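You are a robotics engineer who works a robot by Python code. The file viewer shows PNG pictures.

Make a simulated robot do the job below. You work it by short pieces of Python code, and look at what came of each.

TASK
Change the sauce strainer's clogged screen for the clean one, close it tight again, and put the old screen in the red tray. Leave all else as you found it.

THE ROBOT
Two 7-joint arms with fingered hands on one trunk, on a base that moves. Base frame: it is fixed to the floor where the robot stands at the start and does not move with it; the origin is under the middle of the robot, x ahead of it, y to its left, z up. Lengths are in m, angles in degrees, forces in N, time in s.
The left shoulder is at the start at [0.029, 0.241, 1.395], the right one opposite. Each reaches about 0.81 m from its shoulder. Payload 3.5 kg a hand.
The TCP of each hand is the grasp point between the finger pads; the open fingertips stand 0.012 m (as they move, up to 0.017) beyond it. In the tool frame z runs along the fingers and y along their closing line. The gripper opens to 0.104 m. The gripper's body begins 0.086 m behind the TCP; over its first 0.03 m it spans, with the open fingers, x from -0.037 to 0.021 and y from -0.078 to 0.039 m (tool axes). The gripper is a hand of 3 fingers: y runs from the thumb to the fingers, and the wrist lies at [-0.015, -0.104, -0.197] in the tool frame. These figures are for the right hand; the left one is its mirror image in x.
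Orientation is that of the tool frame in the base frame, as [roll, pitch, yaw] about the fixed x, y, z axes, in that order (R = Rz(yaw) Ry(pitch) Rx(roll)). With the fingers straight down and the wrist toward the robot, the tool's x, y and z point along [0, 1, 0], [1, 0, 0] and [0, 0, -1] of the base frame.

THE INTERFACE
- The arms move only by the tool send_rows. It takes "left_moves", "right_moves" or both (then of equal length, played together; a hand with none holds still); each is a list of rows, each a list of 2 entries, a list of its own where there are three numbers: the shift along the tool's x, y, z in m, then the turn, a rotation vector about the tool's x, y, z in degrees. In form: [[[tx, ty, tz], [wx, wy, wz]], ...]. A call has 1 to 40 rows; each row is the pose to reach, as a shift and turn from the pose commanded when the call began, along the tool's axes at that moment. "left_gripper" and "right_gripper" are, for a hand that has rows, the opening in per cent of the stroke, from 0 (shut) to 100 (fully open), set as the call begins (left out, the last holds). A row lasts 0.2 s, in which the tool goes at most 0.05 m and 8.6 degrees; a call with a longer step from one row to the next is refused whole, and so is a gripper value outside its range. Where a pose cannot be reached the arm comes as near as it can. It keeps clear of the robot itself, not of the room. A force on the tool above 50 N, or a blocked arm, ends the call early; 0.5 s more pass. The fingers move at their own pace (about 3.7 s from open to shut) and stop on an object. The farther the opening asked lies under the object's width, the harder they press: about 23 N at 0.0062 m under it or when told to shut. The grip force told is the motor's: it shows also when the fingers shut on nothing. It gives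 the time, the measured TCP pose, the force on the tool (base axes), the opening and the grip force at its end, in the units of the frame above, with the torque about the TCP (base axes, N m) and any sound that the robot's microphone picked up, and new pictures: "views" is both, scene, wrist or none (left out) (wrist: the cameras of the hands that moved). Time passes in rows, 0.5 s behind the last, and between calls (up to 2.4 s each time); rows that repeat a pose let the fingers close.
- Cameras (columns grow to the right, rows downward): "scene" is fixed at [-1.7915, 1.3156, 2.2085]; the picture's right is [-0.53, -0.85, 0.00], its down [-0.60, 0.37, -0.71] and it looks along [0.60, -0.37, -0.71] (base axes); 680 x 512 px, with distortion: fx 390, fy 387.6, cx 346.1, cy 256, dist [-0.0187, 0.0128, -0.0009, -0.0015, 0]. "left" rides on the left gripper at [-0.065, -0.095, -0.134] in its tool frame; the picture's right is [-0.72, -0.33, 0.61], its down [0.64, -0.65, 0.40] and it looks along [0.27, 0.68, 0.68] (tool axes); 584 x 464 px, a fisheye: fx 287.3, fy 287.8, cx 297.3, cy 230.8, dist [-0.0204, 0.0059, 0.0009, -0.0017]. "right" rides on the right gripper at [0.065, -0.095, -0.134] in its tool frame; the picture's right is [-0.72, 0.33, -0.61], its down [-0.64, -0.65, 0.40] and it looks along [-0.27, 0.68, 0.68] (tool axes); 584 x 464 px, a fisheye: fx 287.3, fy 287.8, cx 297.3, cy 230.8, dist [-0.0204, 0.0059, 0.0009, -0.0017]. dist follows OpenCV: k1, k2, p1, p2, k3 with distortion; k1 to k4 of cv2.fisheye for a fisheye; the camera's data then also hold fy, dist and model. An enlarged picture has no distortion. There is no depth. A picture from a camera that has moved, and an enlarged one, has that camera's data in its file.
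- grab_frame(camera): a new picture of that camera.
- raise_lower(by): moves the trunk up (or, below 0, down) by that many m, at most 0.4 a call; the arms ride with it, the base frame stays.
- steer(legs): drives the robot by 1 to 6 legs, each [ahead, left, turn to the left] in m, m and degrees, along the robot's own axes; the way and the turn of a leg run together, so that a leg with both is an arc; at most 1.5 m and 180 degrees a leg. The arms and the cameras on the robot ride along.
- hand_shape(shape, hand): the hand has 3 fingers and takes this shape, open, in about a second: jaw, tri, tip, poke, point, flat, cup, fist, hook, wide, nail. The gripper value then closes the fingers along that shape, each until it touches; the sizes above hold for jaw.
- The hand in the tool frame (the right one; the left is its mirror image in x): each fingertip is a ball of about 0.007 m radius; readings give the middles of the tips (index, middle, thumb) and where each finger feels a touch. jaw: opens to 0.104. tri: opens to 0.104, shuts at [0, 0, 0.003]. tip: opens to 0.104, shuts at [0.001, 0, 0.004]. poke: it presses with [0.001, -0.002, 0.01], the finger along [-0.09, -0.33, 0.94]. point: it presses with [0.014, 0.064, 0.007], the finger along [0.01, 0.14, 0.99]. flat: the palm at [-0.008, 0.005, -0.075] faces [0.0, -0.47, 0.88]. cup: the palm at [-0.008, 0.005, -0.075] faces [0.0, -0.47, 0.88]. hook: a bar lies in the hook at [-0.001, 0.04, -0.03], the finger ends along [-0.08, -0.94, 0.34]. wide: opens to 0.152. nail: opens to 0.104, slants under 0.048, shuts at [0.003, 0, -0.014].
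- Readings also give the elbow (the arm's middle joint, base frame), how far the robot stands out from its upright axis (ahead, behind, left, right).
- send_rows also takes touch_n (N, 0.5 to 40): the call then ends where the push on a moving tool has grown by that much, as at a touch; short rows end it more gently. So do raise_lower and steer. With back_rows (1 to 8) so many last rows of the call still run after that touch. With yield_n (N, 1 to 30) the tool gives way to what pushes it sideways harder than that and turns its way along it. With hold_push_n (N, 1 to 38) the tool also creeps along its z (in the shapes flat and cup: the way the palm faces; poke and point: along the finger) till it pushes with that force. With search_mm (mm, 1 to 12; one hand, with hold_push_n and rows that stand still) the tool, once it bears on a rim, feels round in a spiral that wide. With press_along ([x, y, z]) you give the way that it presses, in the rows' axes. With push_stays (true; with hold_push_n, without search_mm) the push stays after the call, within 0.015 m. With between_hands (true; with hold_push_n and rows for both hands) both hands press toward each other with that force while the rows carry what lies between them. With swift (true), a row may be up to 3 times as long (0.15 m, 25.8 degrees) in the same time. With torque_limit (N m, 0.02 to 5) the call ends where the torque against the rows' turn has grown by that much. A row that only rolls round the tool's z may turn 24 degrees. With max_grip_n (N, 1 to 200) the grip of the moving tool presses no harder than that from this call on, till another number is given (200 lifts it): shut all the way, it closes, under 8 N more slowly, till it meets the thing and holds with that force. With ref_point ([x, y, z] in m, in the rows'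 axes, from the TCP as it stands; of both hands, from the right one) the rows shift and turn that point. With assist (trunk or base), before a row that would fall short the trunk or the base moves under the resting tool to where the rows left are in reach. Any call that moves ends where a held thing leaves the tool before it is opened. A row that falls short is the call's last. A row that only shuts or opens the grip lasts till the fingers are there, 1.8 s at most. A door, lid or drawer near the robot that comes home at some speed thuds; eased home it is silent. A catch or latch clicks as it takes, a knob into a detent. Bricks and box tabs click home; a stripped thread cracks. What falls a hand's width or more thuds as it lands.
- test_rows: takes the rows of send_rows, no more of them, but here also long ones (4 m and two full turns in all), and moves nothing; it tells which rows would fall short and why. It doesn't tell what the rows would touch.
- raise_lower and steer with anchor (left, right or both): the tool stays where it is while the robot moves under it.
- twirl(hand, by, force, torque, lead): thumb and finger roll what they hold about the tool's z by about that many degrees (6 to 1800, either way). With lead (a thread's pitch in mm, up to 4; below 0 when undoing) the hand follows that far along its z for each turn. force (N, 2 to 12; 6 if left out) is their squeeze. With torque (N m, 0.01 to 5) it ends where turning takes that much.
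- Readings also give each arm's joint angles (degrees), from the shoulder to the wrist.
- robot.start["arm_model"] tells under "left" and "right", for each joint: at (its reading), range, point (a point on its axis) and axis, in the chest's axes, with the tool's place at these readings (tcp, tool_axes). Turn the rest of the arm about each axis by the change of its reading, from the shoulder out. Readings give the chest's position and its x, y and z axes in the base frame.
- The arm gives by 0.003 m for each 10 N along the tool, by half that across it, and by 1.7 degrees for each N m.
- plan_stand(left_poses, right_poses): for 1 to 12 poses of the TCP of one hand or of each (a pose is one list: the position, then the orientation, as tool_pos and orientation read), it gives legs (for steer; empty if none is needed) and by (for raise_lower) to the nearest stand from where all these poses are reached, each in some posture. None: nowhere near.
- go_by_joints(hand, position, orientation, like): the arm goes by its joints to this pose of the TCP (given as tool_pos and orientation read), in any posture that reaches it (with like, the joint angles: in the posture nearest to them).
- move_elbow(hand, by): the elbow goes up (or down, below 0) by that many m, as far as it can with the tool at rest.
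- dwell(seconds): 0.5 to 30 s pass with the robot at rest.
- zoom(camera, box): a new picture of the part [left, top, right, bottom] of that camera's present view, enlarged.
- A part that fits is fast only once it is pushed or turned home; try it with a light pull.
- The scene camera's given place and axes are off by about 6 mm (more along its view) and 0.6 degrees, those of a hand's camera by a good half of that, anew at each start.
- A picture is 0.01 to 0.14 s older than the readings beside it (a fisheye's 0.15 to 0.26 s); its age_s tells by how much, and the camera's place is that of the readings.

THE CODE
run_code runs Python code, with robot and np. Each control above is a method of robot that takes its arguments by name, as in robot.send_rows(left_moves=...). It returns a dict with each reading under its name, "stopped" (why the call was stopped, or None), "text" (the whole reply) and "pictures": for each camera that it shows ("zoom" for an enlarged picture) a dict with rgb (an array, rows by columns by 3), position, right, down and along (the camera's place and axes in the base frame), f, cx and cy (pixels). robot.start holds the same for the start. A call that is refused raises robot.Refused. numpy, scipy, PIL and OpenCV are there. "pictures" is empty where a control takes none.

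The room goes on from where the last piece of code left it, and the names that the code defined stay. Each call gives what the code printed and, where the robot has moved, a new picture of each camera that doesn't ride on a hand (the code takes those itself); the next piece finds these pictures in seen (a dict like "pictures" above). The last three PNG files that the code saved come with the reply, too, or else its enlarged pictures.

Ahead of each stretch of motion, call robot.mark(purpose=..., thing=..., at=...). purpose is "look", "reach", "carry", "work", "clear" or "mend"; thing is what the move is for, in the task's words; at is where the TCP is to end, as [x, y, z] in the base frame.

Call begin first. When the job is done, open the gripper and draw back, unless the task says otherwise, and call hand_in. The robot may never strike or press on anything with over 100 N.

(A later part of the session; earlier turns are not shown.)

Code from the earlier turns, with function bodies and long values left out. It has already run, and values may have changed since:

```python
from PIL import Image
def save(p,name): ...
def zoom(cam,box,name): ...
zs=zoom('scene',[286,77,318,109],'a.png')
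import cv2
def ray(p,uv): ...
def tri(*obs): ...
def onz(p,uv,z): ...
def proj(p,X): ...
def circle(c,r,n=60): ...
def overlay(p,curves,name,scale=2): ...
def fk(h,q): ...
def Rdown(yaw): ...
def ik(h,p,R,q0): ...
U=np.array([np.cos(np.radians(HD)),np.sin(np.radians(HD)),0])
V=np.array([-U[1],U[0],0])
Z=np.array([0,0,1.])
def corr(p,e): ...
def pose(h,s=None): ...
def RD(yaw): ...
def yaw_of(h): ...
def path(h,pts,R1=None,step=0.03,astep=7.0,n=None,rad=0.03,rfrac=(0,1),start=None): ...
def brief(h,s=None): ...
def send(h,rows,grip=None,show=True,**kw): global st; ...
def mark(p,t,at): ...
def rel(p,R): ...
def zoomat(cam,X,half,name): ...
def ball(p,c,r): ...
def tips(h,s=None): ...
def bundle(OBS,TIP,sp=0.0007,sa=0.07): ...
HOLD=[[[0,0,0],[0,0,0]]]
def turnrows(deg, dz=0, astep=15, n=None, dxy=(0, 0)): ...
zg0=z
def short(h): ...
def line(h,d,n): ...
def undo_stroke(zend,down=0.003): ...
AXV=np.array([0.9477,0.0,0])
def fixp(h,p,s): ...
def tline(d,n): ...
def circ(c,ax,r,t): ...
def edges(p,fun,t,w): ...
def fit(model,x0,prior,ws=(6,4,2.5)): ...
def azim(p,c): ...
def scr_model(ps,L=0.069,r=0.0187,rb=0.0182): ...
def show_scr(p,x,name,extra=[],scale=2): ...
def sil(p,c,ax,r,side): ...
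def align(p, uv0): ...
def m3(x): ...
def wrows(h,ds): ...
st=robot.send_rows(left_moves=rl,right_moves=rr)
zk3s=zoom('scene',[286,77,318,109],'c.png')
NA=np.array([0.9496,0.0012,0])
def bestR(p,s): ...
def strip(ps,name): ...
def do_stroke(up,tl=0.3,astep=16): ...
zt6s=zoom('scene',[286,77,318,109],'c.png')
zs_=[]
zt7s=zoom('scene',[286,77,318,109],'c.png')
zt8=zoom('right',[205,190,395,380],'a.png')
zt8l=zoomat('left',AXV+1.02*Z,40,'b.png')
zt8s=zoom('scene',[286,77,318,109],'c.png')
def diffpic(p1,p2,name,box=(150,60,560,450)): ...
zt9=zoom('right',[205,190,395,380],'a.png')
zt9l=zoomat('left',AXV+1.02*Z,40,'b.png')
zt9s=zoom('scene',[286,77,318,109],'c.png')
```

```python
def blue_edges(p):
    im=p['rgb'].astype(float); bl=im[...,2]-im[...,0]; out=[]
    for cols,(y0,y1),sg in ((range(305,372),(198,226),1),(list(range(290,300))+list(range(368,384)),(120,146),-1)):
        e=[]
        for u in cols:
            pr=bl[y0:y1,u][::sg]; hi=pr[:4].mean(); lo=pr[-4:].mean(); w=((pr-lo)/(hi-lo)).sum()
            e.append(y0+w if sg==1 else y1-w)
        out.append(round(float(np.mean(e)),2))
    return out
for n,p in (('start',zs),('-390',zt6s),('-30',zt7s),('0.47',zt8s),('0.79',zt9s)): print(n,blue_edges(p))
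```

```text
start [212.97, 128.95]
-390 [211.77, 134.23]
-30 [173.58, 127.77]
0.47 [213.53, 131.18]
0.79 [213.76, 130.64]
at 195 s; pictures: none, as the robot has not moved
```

```python
p,R=pose('right'); RREST=0.77*U-0.62*V+1.13*Z
mark('clear',"strainer's blue nut",RREST)
send('right',HOLD,grip=72,show=False); short('right')
p,R=pose('right')
rows=path('right',[p*[1,1,0]+1.125*Z,RREST],RD(15),step=0.03,rad=0.05,rfrac=(0.3,1))
t=robot.test_rows(right_moves=rows); assert 'every row' in t['text'],t['text']
send('right',rows,grip=100,show=False); print(st['text'])
ze=zoom('scene',[286,77,318,109],'a.png'); print(blue_edges(ze))
zoom('scene',[240,65,340,140],'b.png')
zel=zoomat('left',AXV+0.99*Z,65,'c.png')
```

```text
t 196.6 None pos [0.9478, -0.0004, 1.0093] rp [179.8, -0.1] yaw 36.3 F [0.1, 0.0, 0.4] [0.83, -0.34, -0.05] M [0.02, -0.02, 0.03] gap 0.0745 0.0 []
t: 199.0
left_tool_pos: [0.7925, 0.2216, 1.1107]
left_orientation: [179.9, 0.1, 91.3]
left_contact_force: [0.3, -0.6, -0.8]
left_moment: [0.02, 0.02, 0.0]
left_finger_gap: 0.0399
left_grip_force: 0.1
left_shape: jaw
left_fingertips: [[-0.0066, 0.0266, 0.0035], [0.0114, 0.0269, 0.0039], [-0.0004, -0.0285, 0.0027]]
left_joint angles: [73.5, 45.3, -85.1, 112.1, 50.7, -58.5, 43.7]
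left_elbow: [0.4407, 0.3701, 1.3268]
right_tool_pos: [0.9833, -0.1258, 1.1301]
right_orientation: [-179.8, 0.0, 136.6]
right_contact_force: [0.0, -0.9, -0.1]
right_moment: [0.01, -0.01, 0.04]
right_finger_gap: 0.1026
right_grip_force: 0.1
right_shape: jaw
right_fingertips: [[0.006, 0.0578, 0.003], [-0.0108, 0.0586, 0.0045], [-0.0003, -0.0599, 0.0024]]
right_joint angles: [44.1, 63.1, -47.4, 120.4, 51.5, -67.9, 36.1]
right_elbow: [0.8457, -0.4794, 1.2971]
right joints allow a turn about the tool's z of: [130.0, -200.0]
trunk travel left (down, up): [-0.491, 0.263]
robot x, y, heading: [0.455, -0.1333, 32.0]
stands out: [0.534, 0.24, 0.498, 0.575]
chest position: [0.4657, -0.1279, 1.3978]
chest axes: [[0.8503, 0.5258, -0.0252], [-0.5259, 0.8505, 0.0], [0.0214, 0.0133, 0.9997]]
[213.35, 129.63]
at 199 s; pictures: scene, a.png, b.png, c.png
```

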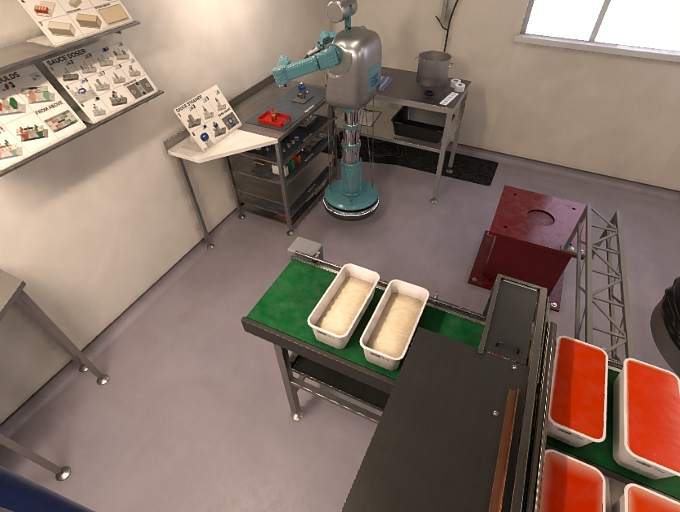

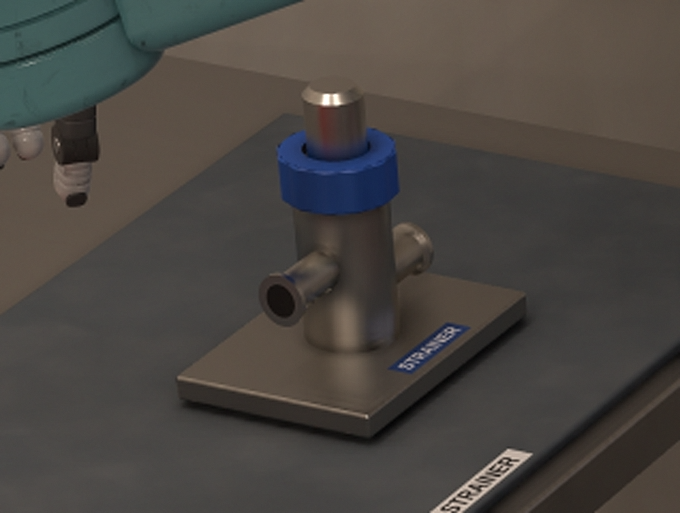

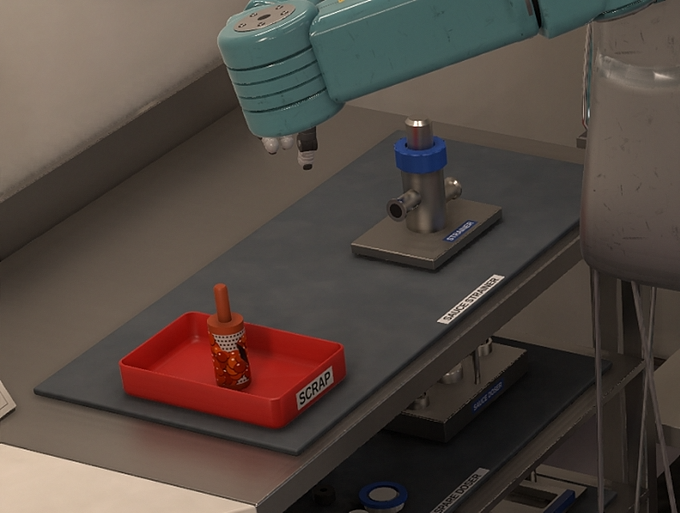

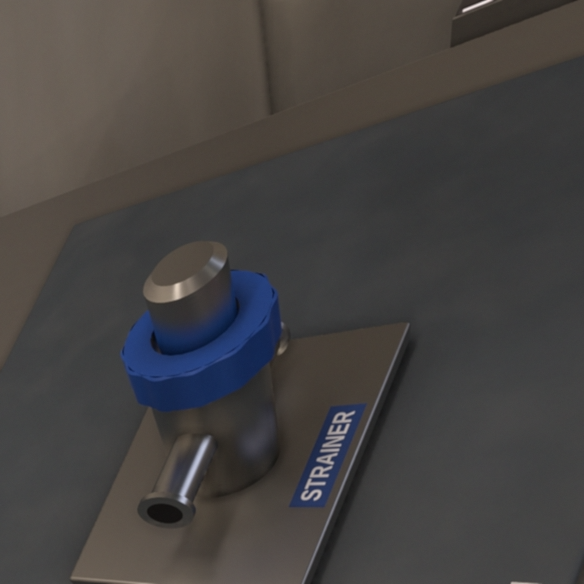

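Request:
hand_in()

```text
Handed in.
```

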